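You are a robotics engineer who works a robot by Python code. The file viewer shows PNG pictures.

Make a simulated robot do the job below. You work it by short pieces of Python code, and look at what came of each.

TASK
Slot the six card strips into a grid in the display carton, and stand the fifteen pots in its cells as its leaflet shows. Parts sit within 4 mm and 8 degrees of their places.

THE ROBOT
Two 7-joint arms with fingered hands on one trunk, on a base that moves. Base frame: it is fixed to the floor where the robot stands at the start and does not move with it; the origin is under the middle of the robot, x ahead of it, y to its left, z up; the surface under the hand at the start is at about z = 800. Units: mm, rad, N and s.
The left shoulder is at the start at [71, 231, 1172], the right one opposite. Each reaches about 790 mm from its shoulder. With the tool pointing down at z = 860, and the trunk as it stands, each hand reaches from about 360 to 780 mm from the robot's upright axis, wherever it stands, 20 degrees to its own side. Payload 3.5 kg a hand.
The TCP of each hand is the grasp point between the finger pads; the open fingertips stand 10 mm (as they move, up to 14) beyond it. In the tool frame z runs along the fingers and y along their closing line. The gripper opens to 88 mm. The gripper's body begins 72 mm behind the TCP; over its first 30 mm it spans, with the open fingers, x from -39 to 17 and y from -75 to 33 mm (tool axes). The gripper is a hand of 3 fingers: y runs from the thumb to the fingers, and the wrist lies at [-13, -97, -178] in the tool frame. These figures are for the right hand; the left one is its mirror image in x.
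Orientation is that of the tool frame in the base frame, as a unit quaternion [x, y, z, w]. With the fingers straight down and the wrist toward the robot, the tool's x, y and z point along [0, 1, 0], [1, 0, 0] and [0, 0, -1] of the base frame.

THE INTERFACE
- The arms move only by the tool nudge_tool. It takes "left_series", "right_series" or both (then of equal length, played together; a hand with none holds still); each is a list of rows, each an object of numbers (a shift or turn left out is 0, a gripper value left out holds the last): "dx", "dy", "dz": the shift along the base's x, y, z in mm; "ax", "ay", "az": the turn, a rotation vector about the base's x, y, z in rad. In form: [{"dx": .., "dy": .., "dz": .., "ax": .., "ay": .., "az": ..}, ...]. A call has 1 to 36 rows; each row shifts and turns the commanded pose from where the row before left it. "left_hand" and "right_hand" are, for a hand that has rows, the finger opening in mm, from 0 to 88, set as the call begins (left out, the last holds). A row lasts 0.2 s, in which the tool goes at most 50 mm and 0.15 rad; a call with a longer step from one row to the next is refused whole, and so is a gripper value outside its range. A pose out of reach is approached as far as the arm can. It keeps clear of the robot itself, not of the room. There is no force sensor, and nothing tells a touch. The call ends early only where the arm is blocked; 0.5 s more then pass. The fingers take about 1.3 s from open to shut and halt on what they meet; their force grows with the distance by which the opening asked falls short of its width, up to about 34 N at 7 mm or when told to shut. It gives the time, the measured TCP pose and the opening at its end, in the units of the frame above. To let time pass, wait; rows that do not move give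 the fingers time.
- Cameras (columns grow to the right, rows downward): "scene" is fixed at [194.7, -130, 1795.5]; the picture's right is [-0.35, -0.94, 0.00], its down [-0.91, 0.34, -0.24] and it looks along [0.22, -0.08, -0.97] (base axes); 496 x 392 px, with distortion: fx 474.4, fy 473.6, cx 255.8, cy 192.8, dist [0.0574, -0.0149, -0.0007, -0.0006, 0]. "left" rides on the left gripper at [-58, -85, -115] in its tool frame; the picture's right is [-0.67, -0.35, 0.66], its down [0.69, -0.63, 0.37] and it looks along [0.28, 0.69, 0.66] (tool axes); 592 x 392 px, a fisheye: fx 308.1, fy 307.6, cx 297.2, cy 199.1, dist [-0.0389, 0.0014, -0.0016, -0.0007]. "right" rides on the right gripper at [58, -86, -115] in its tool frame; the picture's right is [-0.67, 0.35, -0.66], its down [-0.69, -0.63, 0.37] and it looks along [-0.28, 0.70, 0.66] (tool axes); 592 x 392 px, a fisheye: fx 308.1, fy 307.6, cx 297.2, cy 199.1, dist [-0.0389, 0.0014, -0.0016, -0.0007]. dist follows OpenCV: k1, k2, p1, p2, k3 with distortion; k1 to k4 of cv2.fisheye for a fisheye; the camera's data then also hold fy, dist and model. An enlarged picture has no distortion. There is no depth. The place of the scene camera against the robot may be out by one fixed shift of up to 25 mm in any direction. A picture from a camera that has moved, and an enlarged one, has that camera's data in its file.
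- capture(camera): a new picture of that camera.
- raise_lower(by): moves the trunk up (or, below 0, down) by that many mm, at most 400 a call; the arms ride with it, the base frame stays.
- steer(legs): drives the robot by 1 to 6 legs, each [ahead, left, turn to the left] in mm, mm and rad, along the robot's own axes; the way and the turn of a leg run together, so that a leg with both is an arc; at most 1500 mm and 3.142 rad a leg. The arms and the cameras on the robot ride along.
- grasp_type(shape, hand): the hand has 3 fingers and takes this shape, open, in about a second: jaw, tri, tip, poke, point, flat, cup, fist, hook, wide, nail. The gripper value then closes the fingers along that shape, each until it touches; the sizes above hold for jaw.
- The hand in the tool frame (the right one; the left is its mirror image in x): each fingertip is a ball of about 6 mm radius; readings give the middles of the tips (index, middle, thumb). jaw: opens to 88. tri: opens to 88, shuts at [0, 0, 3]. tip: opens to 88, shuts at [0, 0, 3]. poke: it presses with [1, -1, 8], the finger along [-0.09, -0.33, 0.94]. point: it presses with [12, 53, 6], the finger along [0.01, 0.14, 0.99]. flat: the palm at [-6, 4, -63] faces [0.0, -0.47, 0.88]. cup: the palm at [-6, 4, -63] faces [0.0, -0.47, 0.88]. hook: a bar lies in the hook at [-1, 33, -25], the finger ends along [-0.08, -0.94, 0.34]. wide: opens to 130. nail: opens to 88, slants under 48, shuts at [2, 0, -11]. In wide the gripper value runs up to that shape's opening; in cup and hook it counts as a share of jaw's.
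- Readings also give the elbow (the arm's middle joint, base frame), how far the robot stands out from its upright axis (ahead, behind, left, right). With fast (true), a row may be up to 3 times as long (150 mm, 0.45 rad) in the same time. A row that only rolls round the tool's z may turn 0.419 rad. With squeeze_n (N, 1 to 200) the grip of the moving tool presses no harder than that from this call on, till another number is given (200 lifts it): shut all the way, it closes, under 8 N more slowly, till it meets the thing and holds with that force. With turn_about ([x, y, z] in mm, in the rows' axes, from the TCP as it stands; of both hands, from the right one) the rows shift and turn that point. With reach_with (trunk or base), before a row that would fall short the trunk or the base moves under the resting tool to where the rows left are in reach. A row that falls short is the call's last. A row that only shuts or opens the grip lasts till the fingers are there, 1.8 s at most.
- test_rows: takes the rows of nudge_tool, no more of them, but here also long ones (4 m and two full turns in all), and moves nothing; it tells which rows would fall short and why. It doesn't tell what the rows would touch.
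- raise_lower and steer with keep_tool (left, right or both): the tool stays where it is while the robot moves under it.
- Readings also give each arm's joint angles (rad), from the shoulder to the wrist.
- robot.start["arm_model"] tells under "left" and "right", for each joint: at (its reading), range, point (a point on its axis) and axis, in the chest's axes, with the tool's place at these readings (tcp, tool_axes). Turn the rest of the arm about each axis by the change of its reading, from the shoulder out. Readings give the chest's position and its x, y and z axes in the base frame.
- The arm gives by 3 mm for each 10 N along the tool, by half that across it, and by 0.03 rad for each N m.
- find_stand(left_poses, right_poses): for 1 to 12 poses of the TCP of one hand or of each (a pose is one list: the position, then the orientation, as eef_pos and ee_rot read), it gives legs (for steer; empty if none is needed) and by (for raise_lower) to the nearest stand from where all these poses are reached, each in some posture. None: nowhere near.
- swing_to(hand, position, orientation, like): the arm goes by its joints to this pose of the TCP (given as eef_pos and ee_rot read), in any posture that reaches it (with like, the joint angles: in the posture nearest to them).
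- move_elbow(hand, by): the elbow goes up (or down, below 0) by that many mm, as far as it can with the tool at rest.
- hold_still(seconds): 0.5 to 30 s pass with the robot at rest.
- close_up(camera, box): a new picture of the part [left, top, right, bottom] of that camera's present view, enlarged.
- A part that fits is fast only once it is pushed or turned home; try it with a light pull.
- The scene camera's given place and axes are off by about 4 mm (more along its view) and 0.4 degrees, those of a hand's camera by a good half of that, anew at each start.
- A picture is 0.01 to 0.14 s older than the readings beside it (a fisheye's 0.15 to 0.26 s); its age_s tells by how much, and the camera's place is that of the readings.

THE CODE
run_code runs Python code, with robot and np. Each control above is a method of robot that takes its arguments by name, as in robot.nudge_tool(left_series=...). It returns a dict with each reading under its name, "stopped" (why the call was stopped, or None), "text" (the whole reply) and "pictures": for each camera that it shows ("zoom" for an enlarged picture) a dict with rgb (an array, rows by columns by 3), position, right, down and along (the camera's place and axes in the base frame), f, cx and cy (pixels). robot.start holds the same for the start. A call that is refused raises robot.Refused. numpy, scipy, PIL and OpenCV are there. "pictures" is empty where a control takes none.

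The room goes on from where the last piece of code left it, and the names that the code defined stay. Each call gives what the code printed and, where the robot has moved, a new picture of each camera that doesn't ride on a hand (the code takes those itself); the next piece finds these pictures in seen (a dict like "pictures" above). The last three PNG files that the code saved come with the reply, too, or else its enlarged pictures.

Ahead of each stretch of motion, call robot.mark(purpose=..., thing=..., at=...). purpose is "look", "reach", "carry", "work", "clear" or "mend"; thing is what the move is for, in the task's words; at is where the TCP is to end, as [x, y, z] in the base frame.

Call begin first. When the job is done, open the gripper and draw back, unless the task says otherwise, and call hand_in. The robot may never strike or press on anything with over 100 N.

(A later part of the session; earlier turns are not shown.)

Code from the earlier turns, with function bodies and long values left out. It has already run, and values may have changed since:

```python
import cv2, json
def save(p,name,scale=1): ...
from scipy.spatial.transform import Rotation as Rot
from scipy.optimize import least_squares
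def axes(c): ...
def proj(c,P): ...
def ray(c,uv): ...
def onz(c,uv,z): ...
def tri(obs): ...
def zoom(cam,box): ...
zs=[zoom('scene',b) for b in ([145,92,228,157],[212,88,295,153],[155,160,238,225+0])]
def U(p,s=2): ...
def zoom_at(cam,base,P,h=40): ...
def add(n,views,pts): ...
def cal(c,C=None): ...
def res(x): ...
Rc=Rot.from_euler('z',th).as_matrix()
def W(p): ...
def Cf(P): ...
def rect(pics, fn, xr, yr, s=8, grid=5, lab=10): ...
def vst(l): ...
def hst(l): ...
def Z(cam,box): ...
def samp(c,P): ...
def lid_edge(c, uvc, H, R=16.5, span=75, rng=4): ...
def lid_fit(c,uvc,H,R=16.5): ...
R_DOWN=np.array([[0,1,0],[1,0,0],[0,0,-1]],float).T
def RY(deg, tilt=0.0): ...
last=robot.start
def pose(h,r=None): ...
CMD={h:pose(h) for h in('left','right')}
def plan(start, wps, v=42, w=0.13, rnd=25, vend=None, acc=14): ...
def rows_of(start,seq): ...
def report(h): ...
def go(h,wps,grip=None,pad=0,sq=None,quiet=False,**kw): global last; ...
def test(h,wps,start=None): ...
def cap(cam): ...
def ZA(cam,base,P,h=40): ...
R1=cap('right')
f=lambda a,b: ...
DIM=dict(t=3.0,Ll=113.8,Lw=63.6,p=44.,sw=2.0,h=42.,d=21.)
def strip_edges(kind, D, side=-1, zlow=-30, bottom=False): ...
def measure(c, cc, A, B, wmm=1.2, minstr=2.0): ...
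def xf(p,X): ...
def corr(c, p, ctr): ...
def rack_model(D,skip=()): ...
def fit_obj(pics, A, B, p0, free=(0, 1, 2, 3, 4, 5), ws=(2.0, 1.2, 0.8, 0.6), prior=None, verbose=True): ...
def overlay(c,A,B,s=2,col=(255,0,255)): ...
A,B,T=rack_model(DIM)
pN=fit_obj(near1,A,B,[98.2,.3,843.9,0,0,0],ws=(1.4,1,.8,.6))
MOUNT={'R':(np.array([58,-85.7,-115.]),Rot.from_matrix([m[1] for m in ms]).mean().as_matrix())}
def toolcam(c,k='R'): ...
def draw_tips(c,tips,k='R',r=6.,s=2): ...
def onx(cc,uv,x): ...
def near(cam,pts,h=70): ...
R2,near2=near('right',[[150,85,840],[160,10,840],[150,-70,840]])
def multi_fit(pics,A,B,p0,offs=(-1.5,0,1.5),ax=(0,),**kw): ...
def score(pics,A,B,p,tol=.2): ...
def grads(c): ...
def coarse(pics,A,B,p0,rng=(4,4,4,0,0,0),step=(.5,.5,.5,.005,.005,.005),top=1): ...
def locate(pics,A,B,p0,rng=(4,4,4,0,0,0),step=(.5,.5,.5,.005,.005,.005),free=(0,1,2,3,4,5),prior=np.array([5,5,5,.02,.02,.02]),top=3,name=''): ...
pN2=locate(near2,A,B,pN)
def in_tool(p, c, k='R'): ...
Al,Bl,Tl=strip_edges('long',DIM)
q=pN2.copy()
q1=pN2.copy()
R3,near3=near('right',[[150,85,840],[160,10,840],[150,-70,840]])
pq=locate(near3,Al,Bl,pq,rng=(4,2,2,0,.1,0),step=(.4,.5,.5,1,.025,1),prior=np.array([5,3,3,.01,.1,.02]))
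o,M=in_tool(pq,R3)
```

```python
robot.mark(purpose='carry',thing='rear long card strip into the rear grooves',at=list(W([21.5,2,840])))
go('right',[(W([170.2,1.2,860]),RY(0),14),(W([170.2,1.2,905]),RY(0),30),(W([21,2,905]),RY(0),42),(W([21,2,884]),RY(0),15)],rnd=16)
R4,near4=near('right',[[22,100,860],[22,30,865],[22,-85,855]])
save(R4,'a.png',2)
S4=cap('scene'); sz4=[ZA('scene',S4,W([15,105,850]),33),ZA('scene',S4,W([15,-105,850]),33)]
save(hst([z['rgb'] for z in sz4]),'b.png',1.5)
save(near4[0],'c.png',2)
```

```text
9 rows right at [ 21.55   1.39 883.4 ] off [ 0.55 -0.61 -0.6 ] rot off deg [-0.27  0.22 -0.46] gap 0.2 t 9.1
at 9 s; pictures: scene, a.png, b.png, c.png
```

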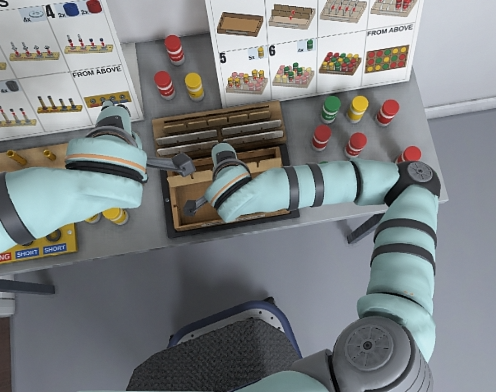

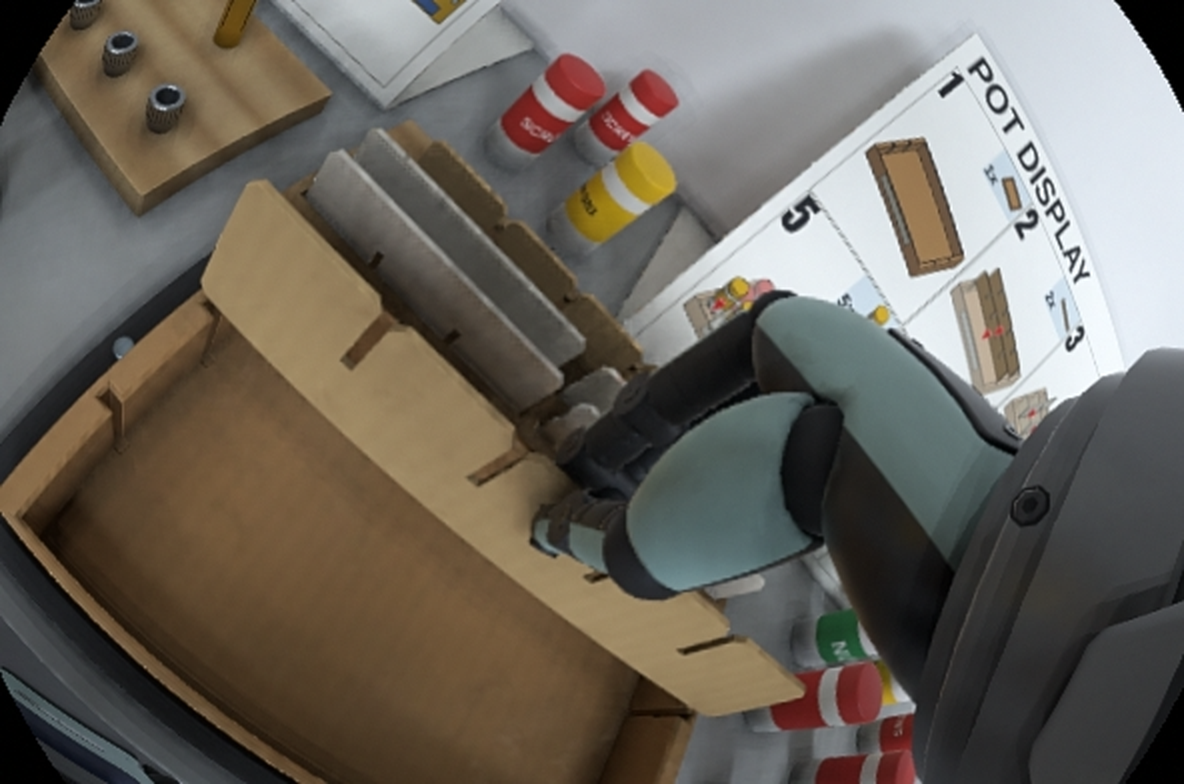

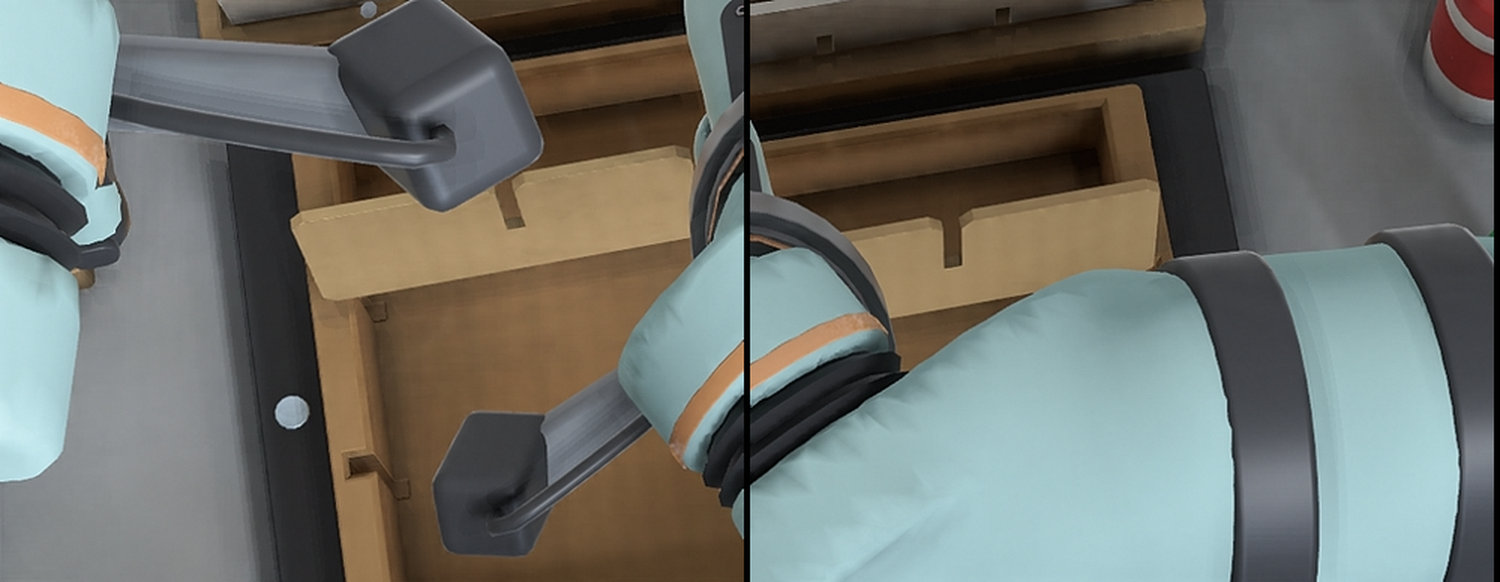

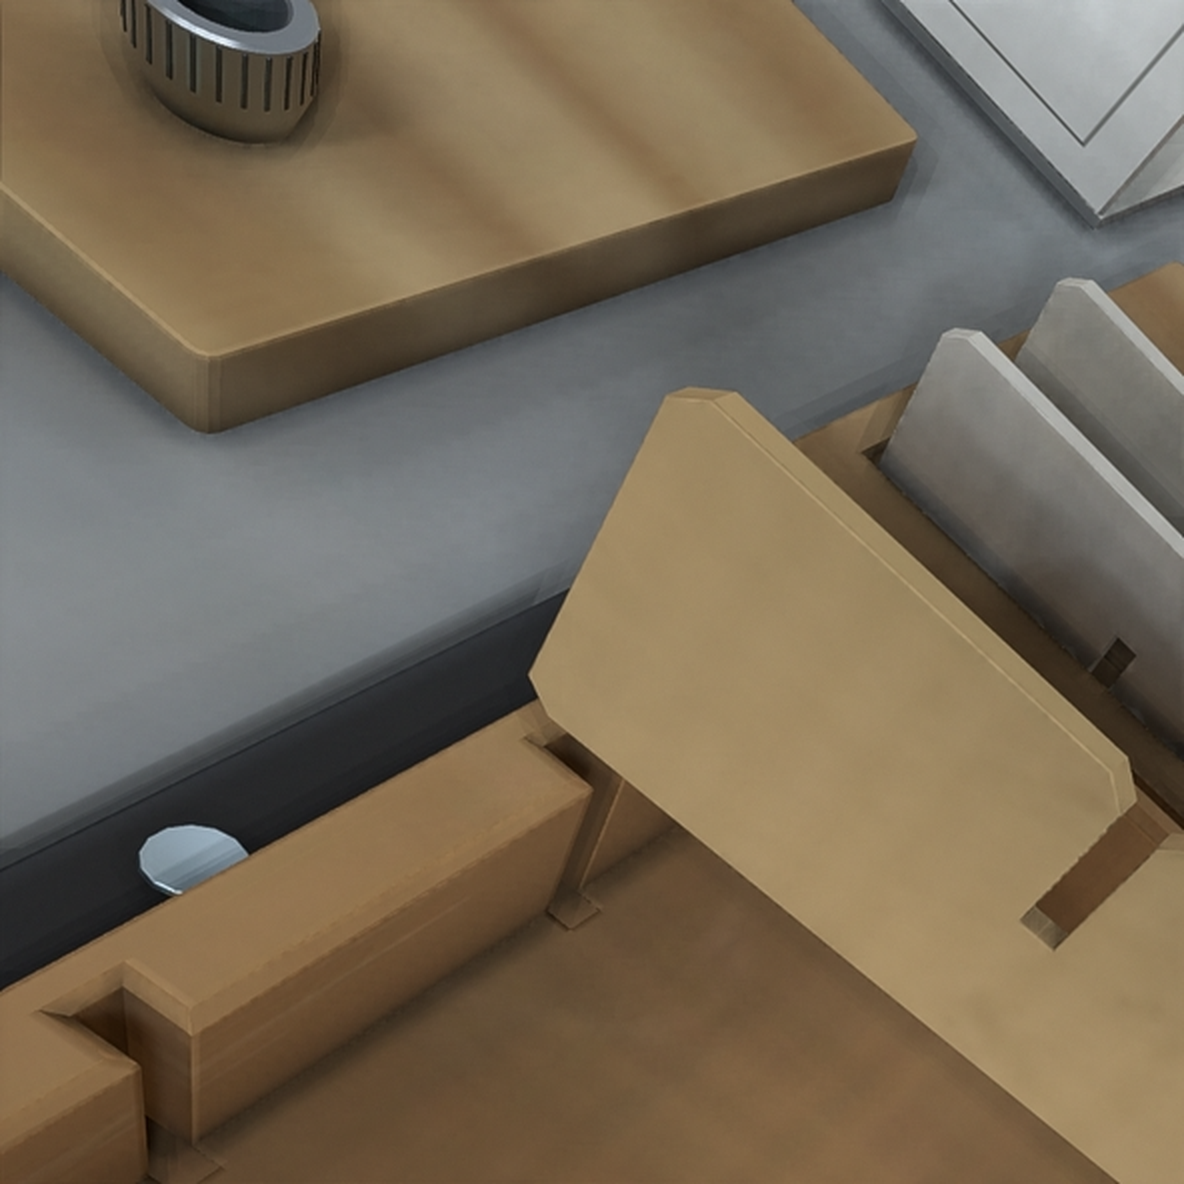

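```python
L4=cap('left'); lz4=[ZA('left',L4,W([15,80,860]),45)]
Al,Bl,Tl=strip_edges('long',DIM,zlow=-37,bottom=False)
q=np.array([22,-1,888,0,0,0.])
pq=locate(near4,Al,Bl,q,rng=(4,3,3,0,.3,0),step=(.6,.75,.75,1,.03,1),prior=np.array([5,3,3,.03,.2,.03]),top=8)
o,M=in_tool(pq,R4); print(o,np.degrees(Rot.from_matrix(M@R_DOWN).as_rotvec()))
Ab,Bb,_=strip_edges('long',DIM,zlow=-37,bottom=True)
save(overlay(near4[0],W(xf(pq,Ab)),W(xf(pq,Bb))),'a.png')
save(overlay(near4[2],W(xf(pq,Ab)),W(xf(pq,Bb))),'b.png')
save(overlay(lz4[0],W(xf(pq,Ab)),W(xf(pq,Bb))),'c.png')
```

```text
fit [ 23.17  -0.65 892.57] deg [0.52 5.6  1.09] inliers 18
[-2.4   2.44 -8.66] [ 5.41  0.68 -1.24]
at 9 s; pictures: a.png, b.png, c.png
```

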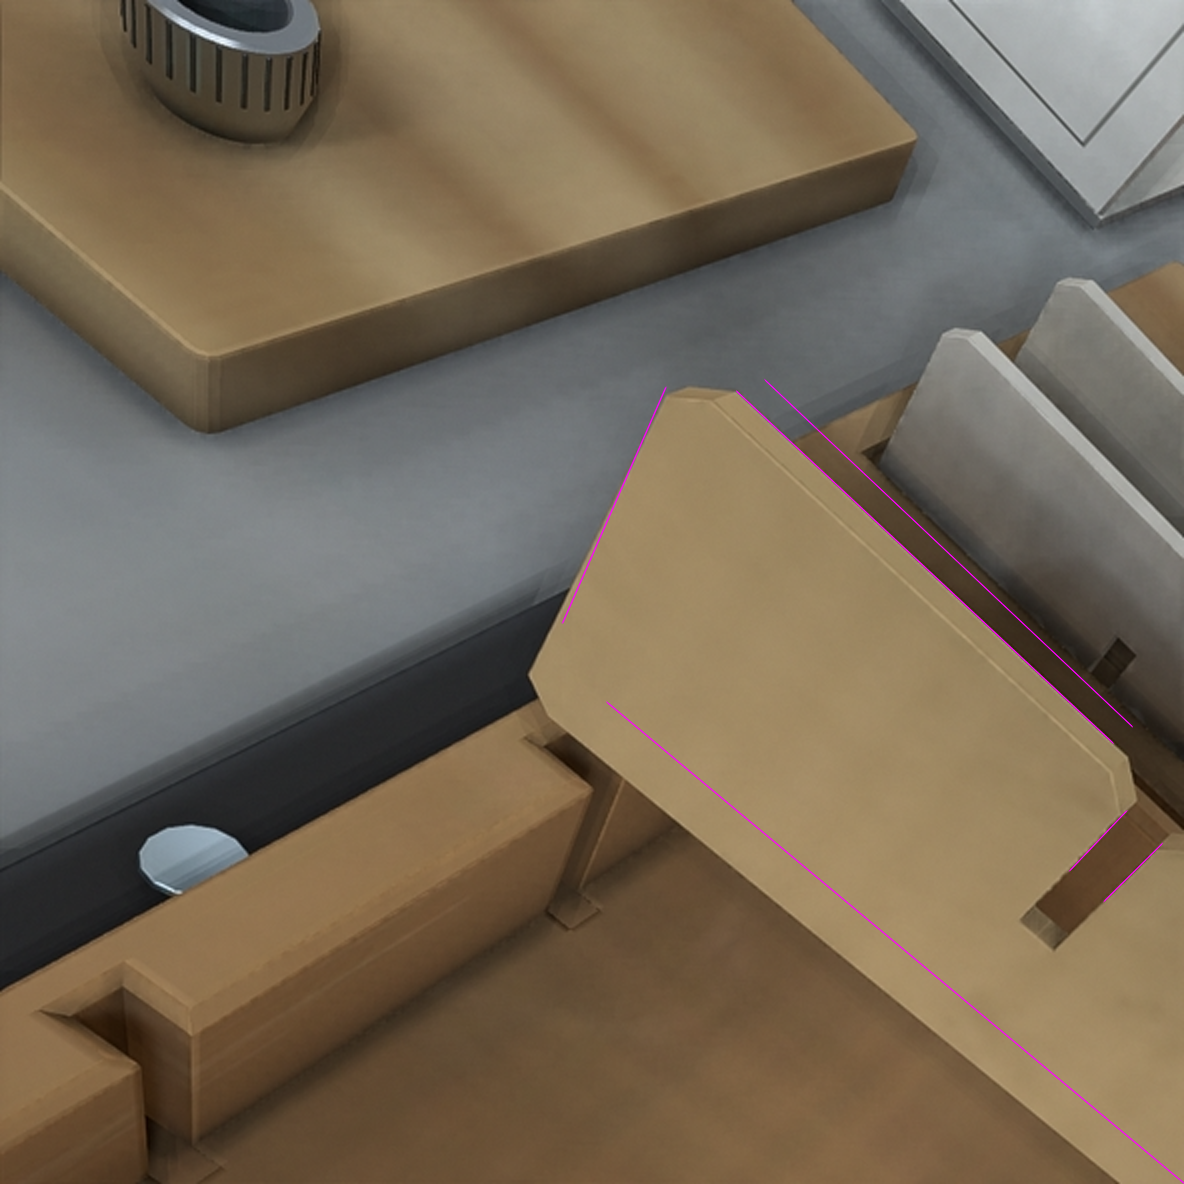

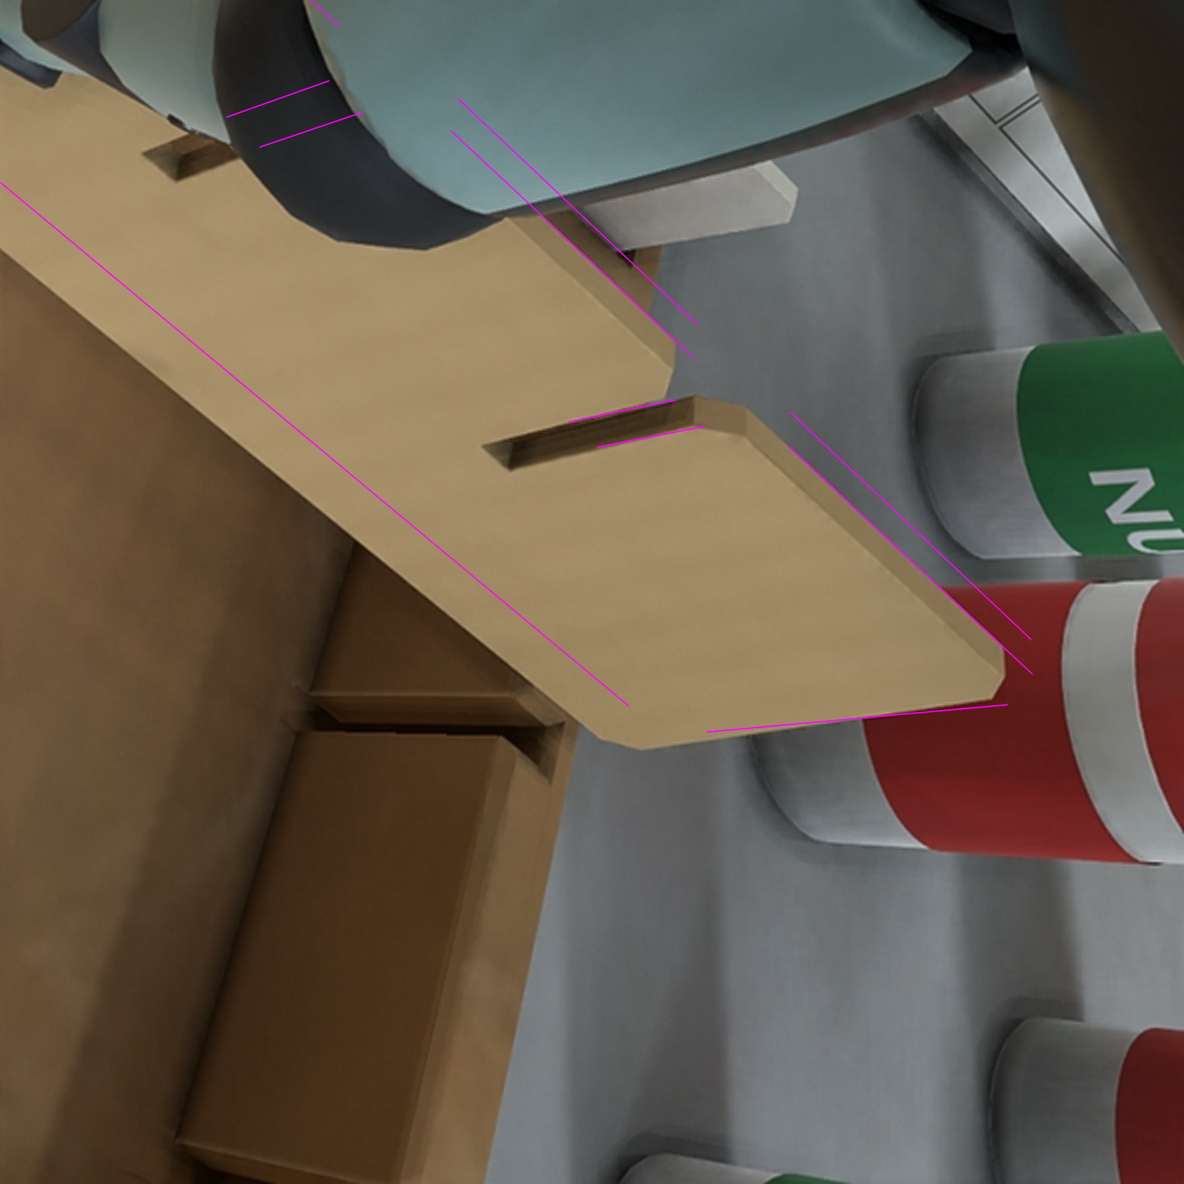

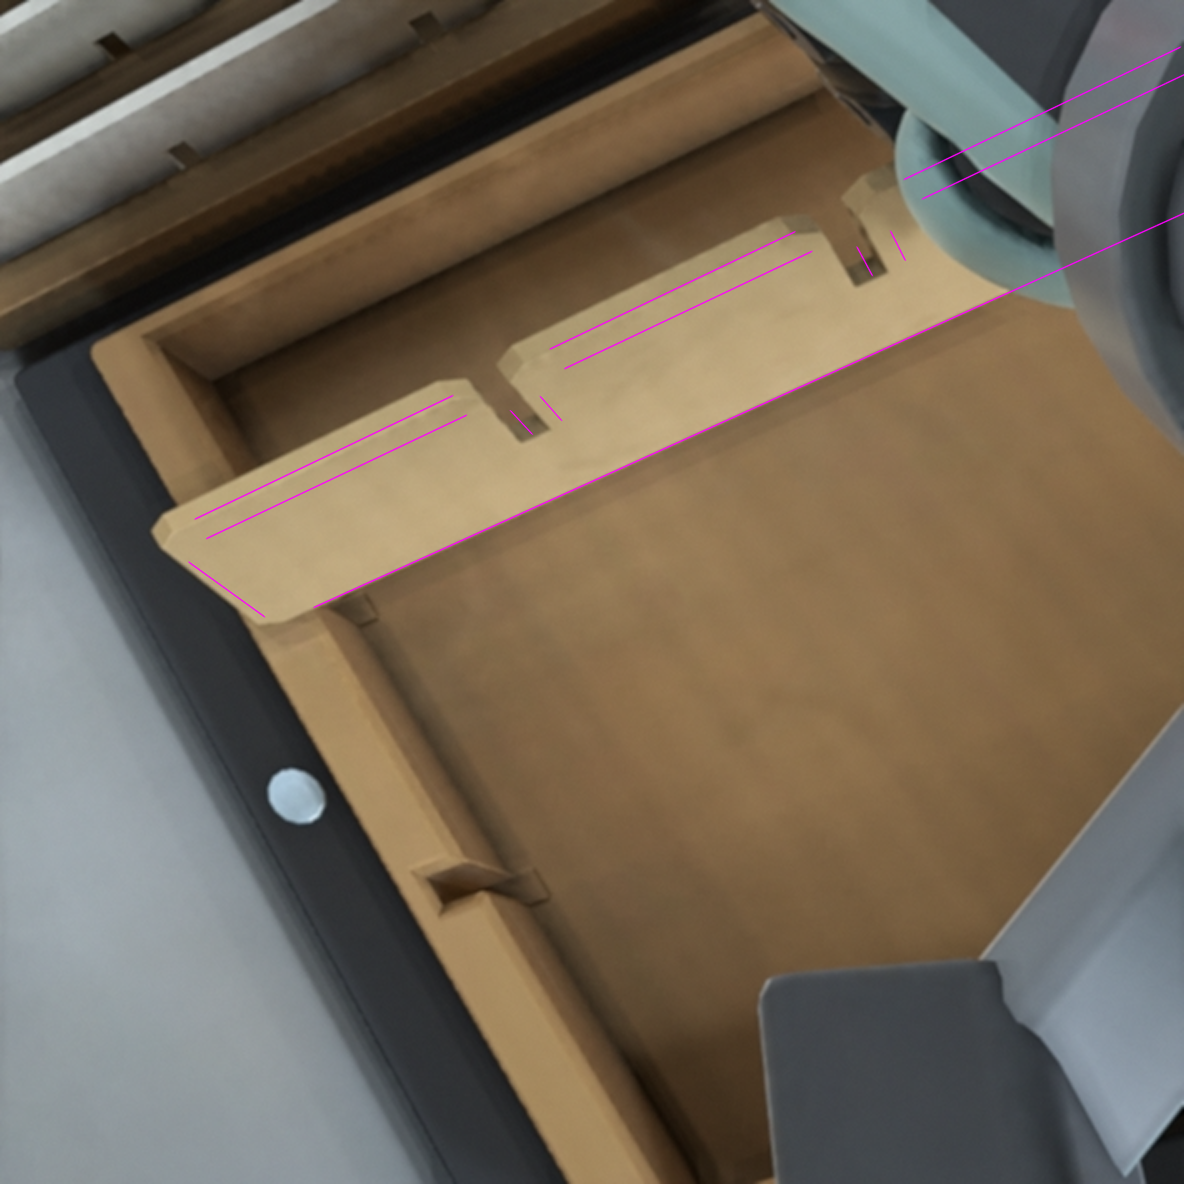

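```python
def mp(h,d,L,c1,c2):
    n=-1.5
    return [(0,(718,400),(n,L-c1,0)),(0,(668,395),(n,L,-c1)),(0,(529,675),(n,L,-h+c2)),(0,(550,717),(n,L-c2,-h)),(0,(1020,921),(n,68,-d)),(0,(1055,949),(n,64,-d)),(0,(1110,769),(n,68+c1,0)),(0,(1119,815),(n,68,-c1)),
    (0,(736,392),(-n,L-c1,0)),(0,(1128,757),(-n,68+c1,0)),
    (2,(142,154),(n,-20,-d)),(2,(178,181),(n,-24,-d)),(2,(482,446),(n,-64,-d)),(2,(513,470),(n,-68,-d)),(2,(745,436),(n,-68-c1,0)),(2,(695,425),(n,-68,-c1)),(2,(1003,677),(n,-L+c1,0)),(2,(993,698),(n,-L,-c1)),(2,(643,749),(n,-L,-h+c2)),(2,(598,739),(n,-L+c2,-h)),(2,(748,409),(-n,-68-c1,0))]
def rs(x):
    return np.concatenate([proj(cal(near4[i]),W(xf(x[:6],np.array([X]))))[0]-U(uv) for i,uv,X in mp(*x[6:])])
s_=least_squares(rs,np.r_[22,-1,888,0,.15,0,42,21,113.8,2.7,2.7],x_scale='jac'); x=s_.x
print(x[:3],np.degrees(x[3:6]),x[6:],np.abs(s_.fun).max(),s_.fun.std())
pq=x[:6].copy(); o,M=in_tool(pq,R4); print(o,np.degrees(Rot.from_matrix(M@R_DOWN).as_rotvec()))
print(last['right_fingertips'])
```

```text
[ 22.98  -0.54 889.76] [0.66 8.4  1.24] [ 43.91  22.13 113.21   2.99   3.07] 2.4993301765834417 0.8593241073169314
[-2.27  2.26 -5.85] [ 8.21  0.82 -1.4 ]
[[5.1, 3.5, 3.2], [-7.9, 5.3, 2.9], [0.5, -4.2, 1.7]]
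at 9 s; pictures: none, as the robot has not moved
```

```python
DIM.update(h=44.,d=22.,Ll=113.3,Lw=63.5)
def strip_model(kind,side=-1,zlow=None,bottom=True):
    D=DIM; zl=zlow if zlow is not None else -D['h']+4.5
    A,B,T=strip_edges(kind,D,side,zl,bottom); n=side*D['t']/2; A=list(A);B=list(B)
    if kind=='long':
        for k in(-1.5,-.5,.5,1.5): A.append((n,k*44-1.5,-D['d'])); B.append((n,k*44+1.5,-D['d']))
    else:
        for k in(-.5,.5): A.append((n,k*44-1.5,-D['d'])); B.append((n,k*44+1.5,-D['d']))
    return np.array(A,float),np.array(B,float)
CD=dict(Vi=109.,Ui=65.,Vo=119.,Uo=68.5,gw=2.1,H=34.,Vg=114.)
def carton_model(D=CD):
    E=[]
    for sv in(-1,1):
        for u in(-22,22):
            for g in(-D['gw'],D['gw']):
                E+= [((u+g,sv*D['Vi'],-3),(u+g,sv*D['Vi'],-16)),((u+g,sv*D['Vi'],-16),(u+g,sv*D['Vi'],-31))]
        q=np.linspace(-62,62,7)
        for a,b in zip(q[:-1],q[1:]): E.append(((a,sv*D['Vo'],0),(b,sv*D['Vo'],0)))
        for a,b in((-62,-45),(-45,-27),(-17,0),(0,17),(27,45),(45,62)): E.append(((a,sv*D['Vi'],-1.2),(b,sv*D['Vi'],-1.2)))
        for su in(-1,1): E.append(((su*D['Ui'],sv*D['Vi'],-3),(su*D['Ui'],sv*D['Vi'],-31)))
    q=np.linspace(-105,105,9)
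    for a,b in zip(q[:-1],q[1:]):
        E+=[((D['Uo'],a,0),(D['Uo'],b,0)),((-D['Uo'],a,0),(-D['Uo'],b,0)),((D['Ui'],a,-1.2),(D['Ui'],b,-1.2))]
    return np.array([e[0] for e in E],float),np.array([e[1] for e in E],float)
Ac,Bc=carton_model()
pc0=np.array([.3,.95,837.8,0,0,np.radians(-.17)])
pcS=fit_obj(zs[2:6],Ac,Bc,pc0,ws=(1,.8,.6),prior=np.array([2,2,.3,.003,.003,.02]))
near4+= [ZA('right',R4,W([-25,105,825]),45)]
pc4=locate(near4,Ac,Bc,pcS+[-1.5,-1.5,0,0,0,0],prior=np.array([5,5,5,.005,.005,.01]),top=6)
Ab,Bb=strip_model('long')
pq=fit_obj(near4,Ab,Bb,pq,ws=(.9,.7,.5))
AA=np.vstack([W(xf(pq,Ab)),W(xf(pc4,Ac))]);BB=np.vstack([W(xf(pq,Bb)),W(xf(pc4,Bc))])
save(overlay(near4[0],AA,BB),'a.png'); save(overlay(near4[2],AA,BB),'b.png')
save(hst([overlay(zs[i],W(xf(pcS,Ac)),W(xf(pcS,Bc)),s=2)[:, :700] for i in (5,)]+[overlay(zs[3],W(xf(pcS,Ac)),W(xf(pcS,Bc)),s=2)[:,300:]]),'c.png')
```

```text
fit [  0.     0.82 838.79] deg [ 0.11  0.2  -0.16] n 84 med 0.041
 fit [ -2.    -1.56 834.05] deg [-0.92  1.33 -0.08] inliers 31
fit [ 22.94  -0.62 889.5 ] deg [0.67 8.05 1.28] n 37 med 0.056
at 9 s; pictures: a.png, b.png, c.png
```

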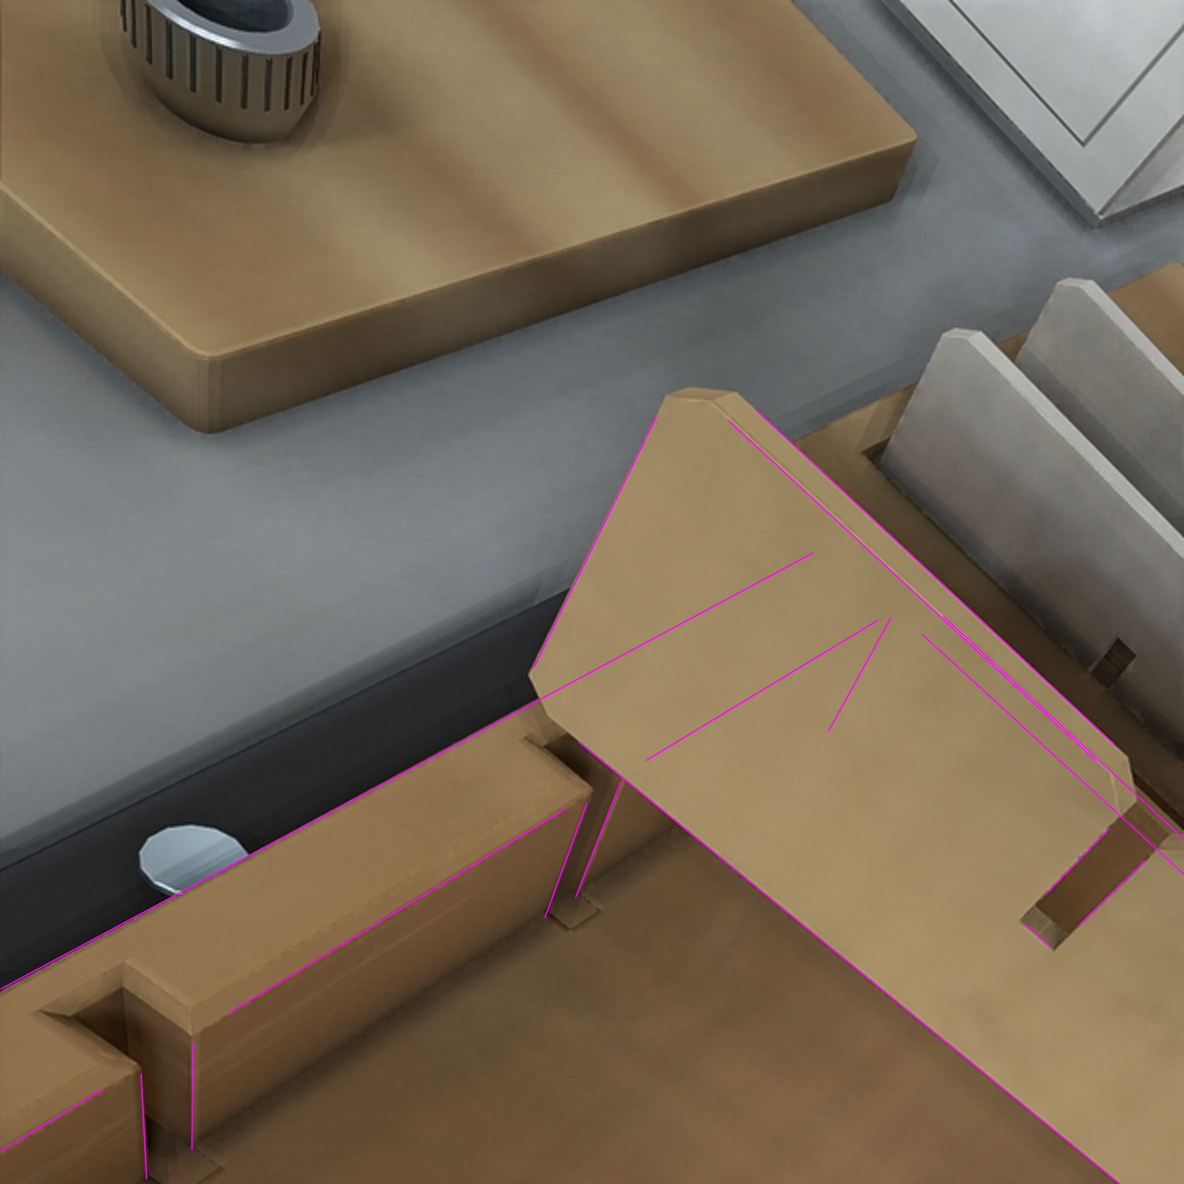

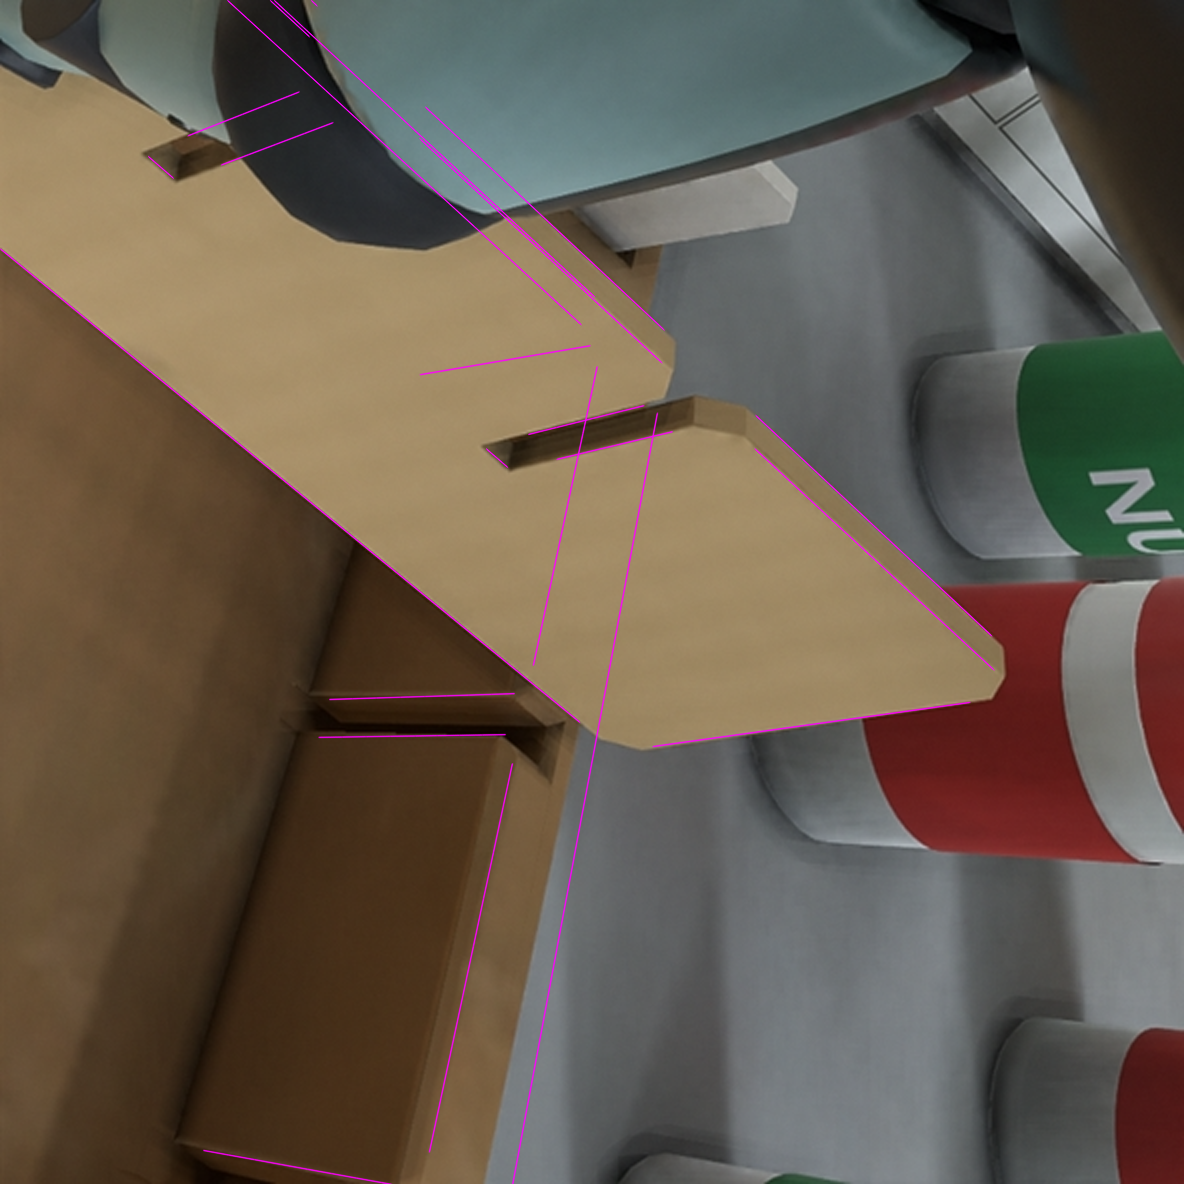

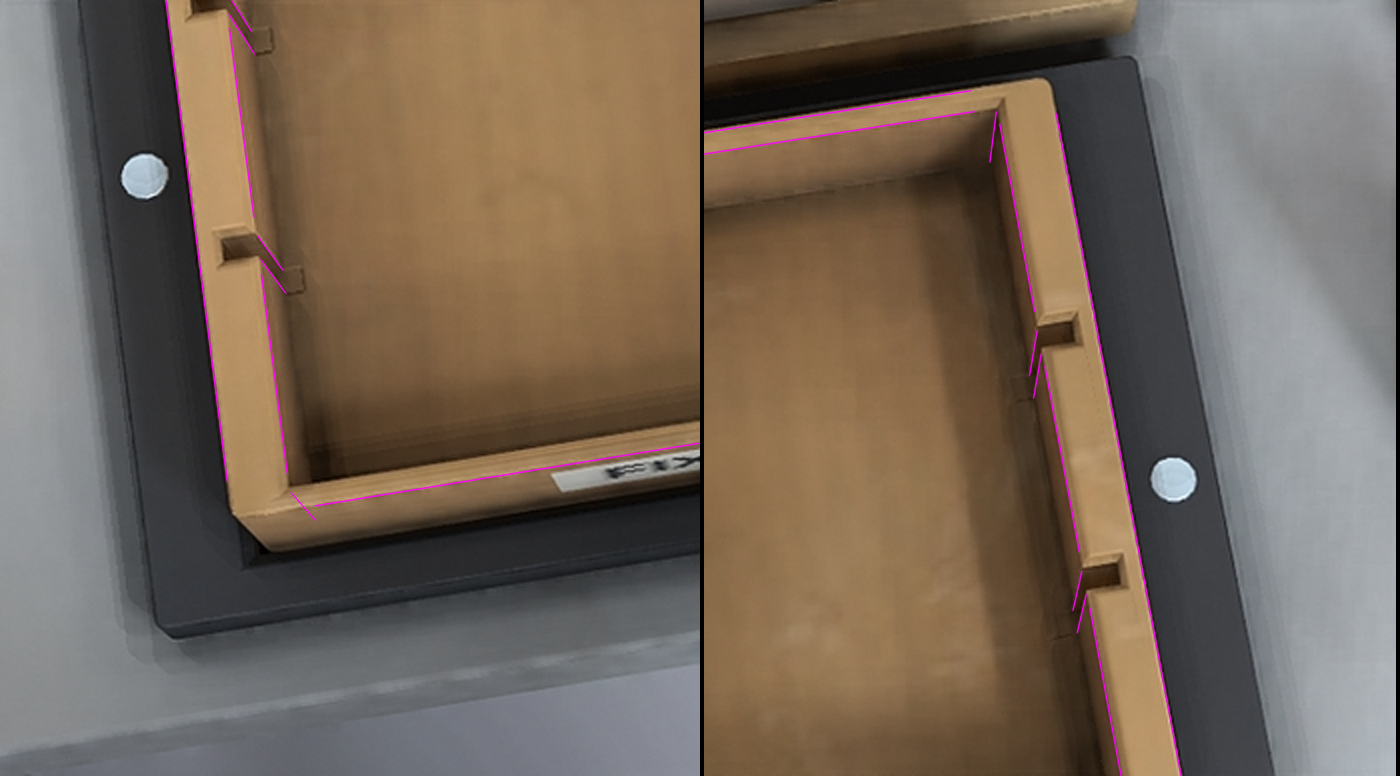

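```python
def cp(gw,c,cz,Vi,Vg,H,Ui):
    N=[(near4[0],(190,1003),(-22+gw+c,Vi+c,0)),(near4[0],(192,1033),(-22+gw,Vi,-cz)),(near4[0],(195,1138),(-22+gw,Vi,-H)),(near4[0],(126,960),(-22+gw+c,Vg+c,0)),(near4[0],(123,987),(-22+gw,Vg,-cz)),(near4[0],(38,1012),(-22-gw-c,Vg+c,0)),
    (near4[0],(590,792),(22-gw,Vi,-cz)),(near4[0],(548,910),(22-gw,Vi,-H)),(near4[0],(583,888),(22+gw,Vi,-H)),
    (near4[2],(310,693),(22+gw,-Vi,-H)),(near4[2],(515,693),(22+gw,-Vi,-cz)),(near4[2],(299,731),(22-gw,-Vi,-H)),(near4[2],(499,737),(22-gw,-Vi,-cz)),(near4[2],(551,783),(22-gw-c,-Vg-c,0)),(near4[2],(566,722),(22+gw+c,-Vg-c,0)),(near4[2],(548,726),(22+gw,-Vg,-cz)),(near4[2],(178,1139),(-Ui,-Vi,-H))]
    S=[(zs[2],(184,281),(22+gw+c,Vg+c,0)),(zs[2],(186,318),(22-gw-c,Vg+c,0)),(zs[2],(216,527),(-22+gw+c,Vg+c,0)),(zs[2],(220,564),(-22-gw-c,Vg+c,0)),(zs[3],(673,309),(22+gw+c,-Vg-c,0)),(zs[3],(679,343),(22-gw-c,-Vg-c,0)),(zs[3],(719,553),(-22+gw+c,-Vg-c,0)),(zs[3],(723,586),(-22-gw-c,-Vg-c,0))]
    return N,S
def rs(x):
    N,S=cp(*x[9:]); ps=np.array([x[6],x[7],838.5,0,0,x[8]])
    return np.concatenate([proj(cal(c),W(xf(x[:6],np.array([X]))))[0]-U(uv) for c,uv,X in N]+[proj(cal(c),W(xf(ps,np.array([X]))))[0]-U(uv) for c,uv,X in S])
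s_=least_squares(rs,np.r_[-2,-1,838,0,0,0,0,1,0,2.1,1.2,2,109,115,32,65],x_scale='jac'); x=s_.x
print(x[:3],np.degrees(x[3:6]),'scene',x[6:8],np.degrees(x[8]),'gw,c,cz,Vi,Vg,H,Ui',x[9:],np.abs(s_.fun).max(),s_.fun.std())
pc4=x[:6].copy()
Ar,Br,_=rack_model(DIM,skip=('L2',))
near4+=[ZA('right',R4,W([110,80,840]),55)]
pr4=locate(near4[-1:],Ar,Br,[98,-1,845.5,0,0,0],prior=np.array([5,5,5,.005,.005,.005]),top=6)
save(overlay(near4[-1],W(xf(pr4,Ar)),W(xf(pr4,Br))),'a.png')
```

```text
[ -2.26  -1.15 833.2 ] [-0.34 -0.3  -0.27] scene [0.57 0.55] -0.17096855461752072 gw,c,cz,Vi,Vg,H,Ui [  2.14   1.17   1.52 108.87 114.73  31.81  19.93] 2.4761246773076095 0.8925511663844093
 fit [ 97.04  -1.82 839.99] deg [0.11 0.12 0.05] inliers 29
at 9 s; pictures: a.png
```

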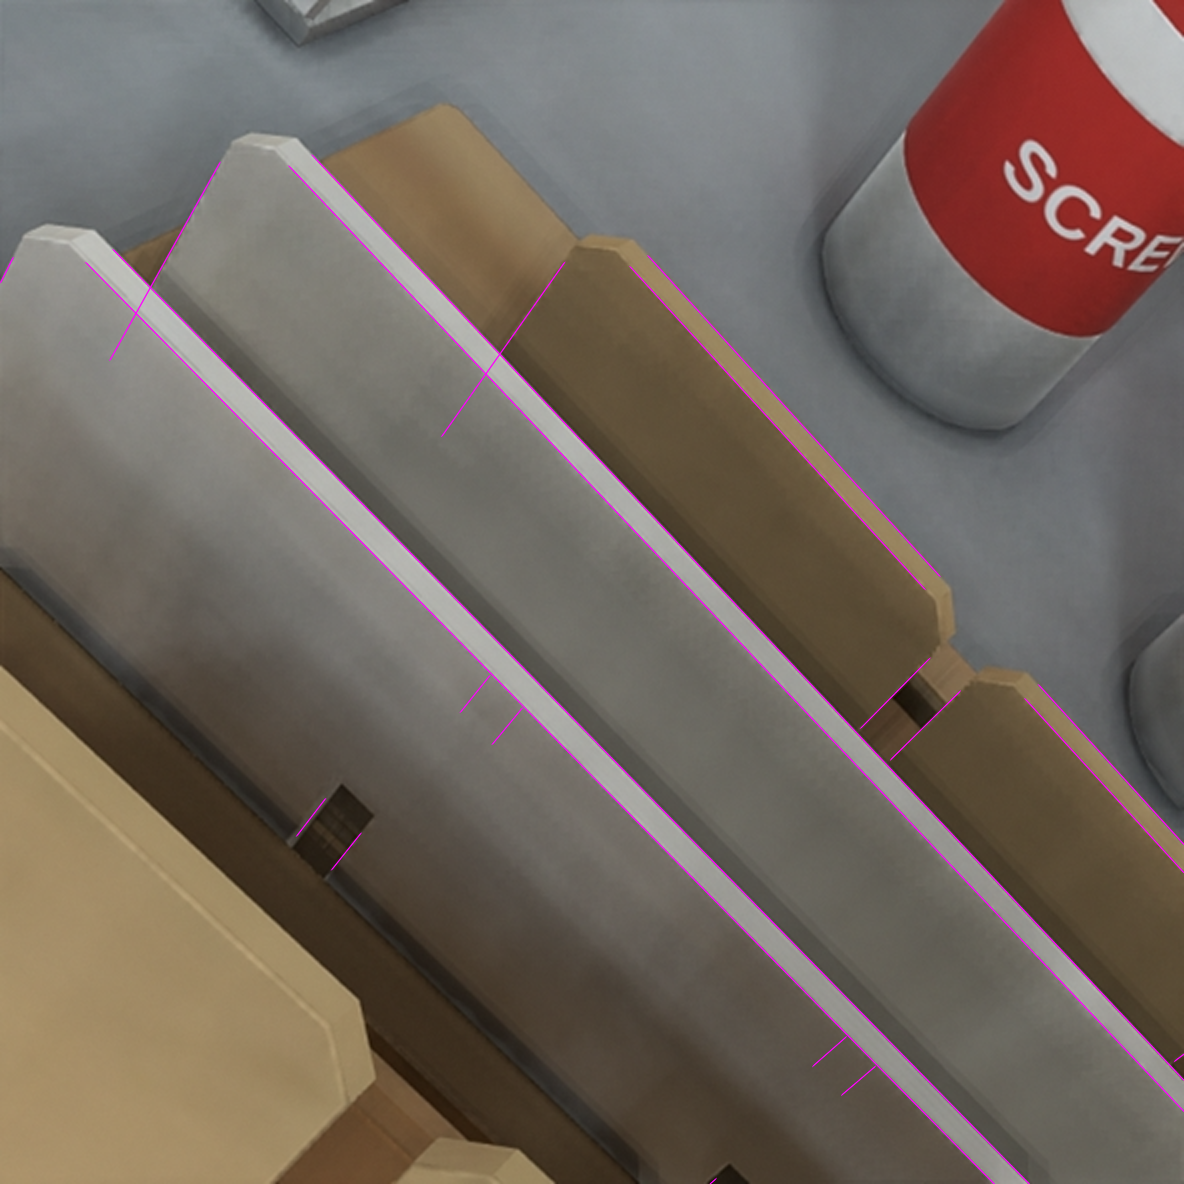

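```python
print(R4['age_s'],near4[-1]['age_s'])
last=robot.hold_still(seconds=0.5); report('right'); print(last['right_fingertips'])
CD.update(Vi=108.9,gw=2.14,H=31.8,Vg=114.7)
def seg_hidden(cam,P,boxes):
    # boxes: list of (pose, lo, hi) in the carton frame; P carton-frame points
    hid=np.zeros(len(P),bool)
    for p,lo,hi in boxes:
        Rm=Rot.from_rotvec(p[3:]).as_matrix(); o=(cam-p[:3])@Rm; d=(P-p[:3])@Rm-o
        with np.errstate(divide='ignore',invalid='ignore'):
            t1=(np.array(lo)-o)/d; t2=(np.array(hi)-o)/d
        a=np.minimum(t1,t2).max(1); b=np.maximum(t1,t2).min(1)
        hid|=(a<b)&(a<1-0.8/np.linalg.norm(d,axis=1))&(b>0)
    return hid
def sbox(p,kind,m=0.): 
    L=DIM['Ll' if kind=='long' else 'Lw']; return (np.array(p,float),(-1.5-m,-L-m,-44-m),(1.5+m,L+m,m))
def cboxes(p):
    D=CD; e=.7
    return [(p,(-D['Uo']+e,-D['Vo']+e,-36),(-D['Ui']-e,D['Vo']-e,-e)),(p,(D['Ui']+e,-D['Vo']+e,-36),(D['Uo']-e,D['Vo']-e,-e)),(p,(-D['Uo']+e,D['Vi']+e,-36),(D['Uo']-e,D['Vo']-e,-e)),(p,(-D['Uo']+e,-D['Vo']+e,-36),(D['Uo']-e,-D['Vi']-e,-e))]
HM=np.zeros((392,592),np.uint8)   # the right hand's own outline in its camera
cv2.fillPoly(HM,[(np.array([(525,520),(545,440),(600,380),(770,280),(850,290),(1020,400),(1184,330),(1184,784),(900,784),(905,690),(825,555),(690,605),(620,605),(530,555)])/2).astype(np.int32)],1)
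def visible(base,A,B,p,boxes):
    cc=cal(base); cam=Cf(cc['position']); ok=np.ones(len(A),bool)
    for t in(.1,.5,.9):
        P=xf(p,A+t*(B-A)); ok&=~seg_hidden(cam,P,boxes)
        if base['cam']=='R':
            uv=np.round(proj(cc,W(P))).astype(int); ins=(uv[:,0]>=0)&(uv[:,0]<592)&(uv[:,1]>=0)&(uv[:,1]<392)
            ok[ins]&=HM[uv[ins,1],uv[ins,0]]==0
    return A[ok],B[ok]
def carton_model(D=CD):
    E=[]
    for sv in(-1,1):
        for u in(-22,22):
            for g in(-D['gw'],D['gw']):
                E+= [((u+g,sv*D['Vi'],-3),(u+g,sv*D['Vi'],-16)),((u+g,sv*D['Vi'],-16),(u+g,sv*D['Vi'],-29))]
        q=np.linspace(-62,62,9)
        for a,b in zip(q[:-1],q[1:]): E.append(((a,sv*D['Vo'],-.2),(b,sv*D['Vo'],-.2)))
    q=np.linspace(-105,105,9)
    for a,b in zip(q[:-1],q[1:]):
        E+=[((D['Uo'],a,-.2),(D['Uo'],b,-.2)),((-D['Uo'],a,-.2),(-D['Uo'],b,-.2))]
    return np.array([e[0] for e in E],float),np.array([e[1] for e in E],float)
Ac,Bc=carton_model()
R5,near5=near('right',[[22,100,860],[22,30,865],[22,-85,855],[-10,-100,830]])
near5+=[ZA('right',R5,W([-25,105,825]),45),ZA('right',R5,W([110,80,840]),55)]
pr5=locate(near5[-1:],Ar,Br,[98,-1,843,0,0,0],rng=(4,4,5,0,0,0),prior=np.array([5,5,5,.005,.005,.005]),top=6)
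Ab,Bb=strip_model('long')
pq5=locate(near5[:3],*visible(R5,Ab,Bb,pq,[]),pq,rng=(2,2,2,0,.06,0),step=(.5,.5,.5,1,.02,1),prior=np.array([5,3,3,.03,.2,.03]),top=5)
p0=pc4+np.r_[pr5[:3]-pr4[:3],0,0,0]
pc5=locate(near5[:5],*visible(R5,Ac,Bc,p0,cboxes(p0)+[sbox(pq5,'long',1)]),p0,rng=(2,2,2,0,0,0),prior=np.array([5,5,5,.005,.005,.01]),top=6)
a,b=visible(R5,Ac,Bc,pc5,cboxes(pc5)+[sbox(pq5,'long',1)])
AA=np.vstack([W(xf(pq5,Ab)),W(xf(pc5,a))]);BB=np.vstack([W(xf(pq5,Bb)),W(xf(pc5,b))])
save(overlay(near5[0],AA,BB),'a.png'); save(overlay(near5[2],AA,BB),'b.png')
```

```text
0.22 0.22
right at [ 21.42   1.56 883.7 ] off [ 0.42 -0.44 -0.3 ] rot off deg [-0.27  0.22 -0.3 ] gap 0.2 t 9.6
[[5.1, 3.5, 3.2], [-9.1, 4.7, 2.4], [0.5, -4.2, 1.7]]
 fit [ 96.88  -1.12 846.58] deg [ 0.07 -0.01 -0.03] inliers 27
 fit [ 22.82  -0.45 889.84] deg [0.71 8.19 1.34] inliers 34
 fit [ -2.01  -0.5  838.39] deg [-0.45 -0.17 -0.17] inliers 28
at 10 s; pictures: scene, a.png, b.png
```

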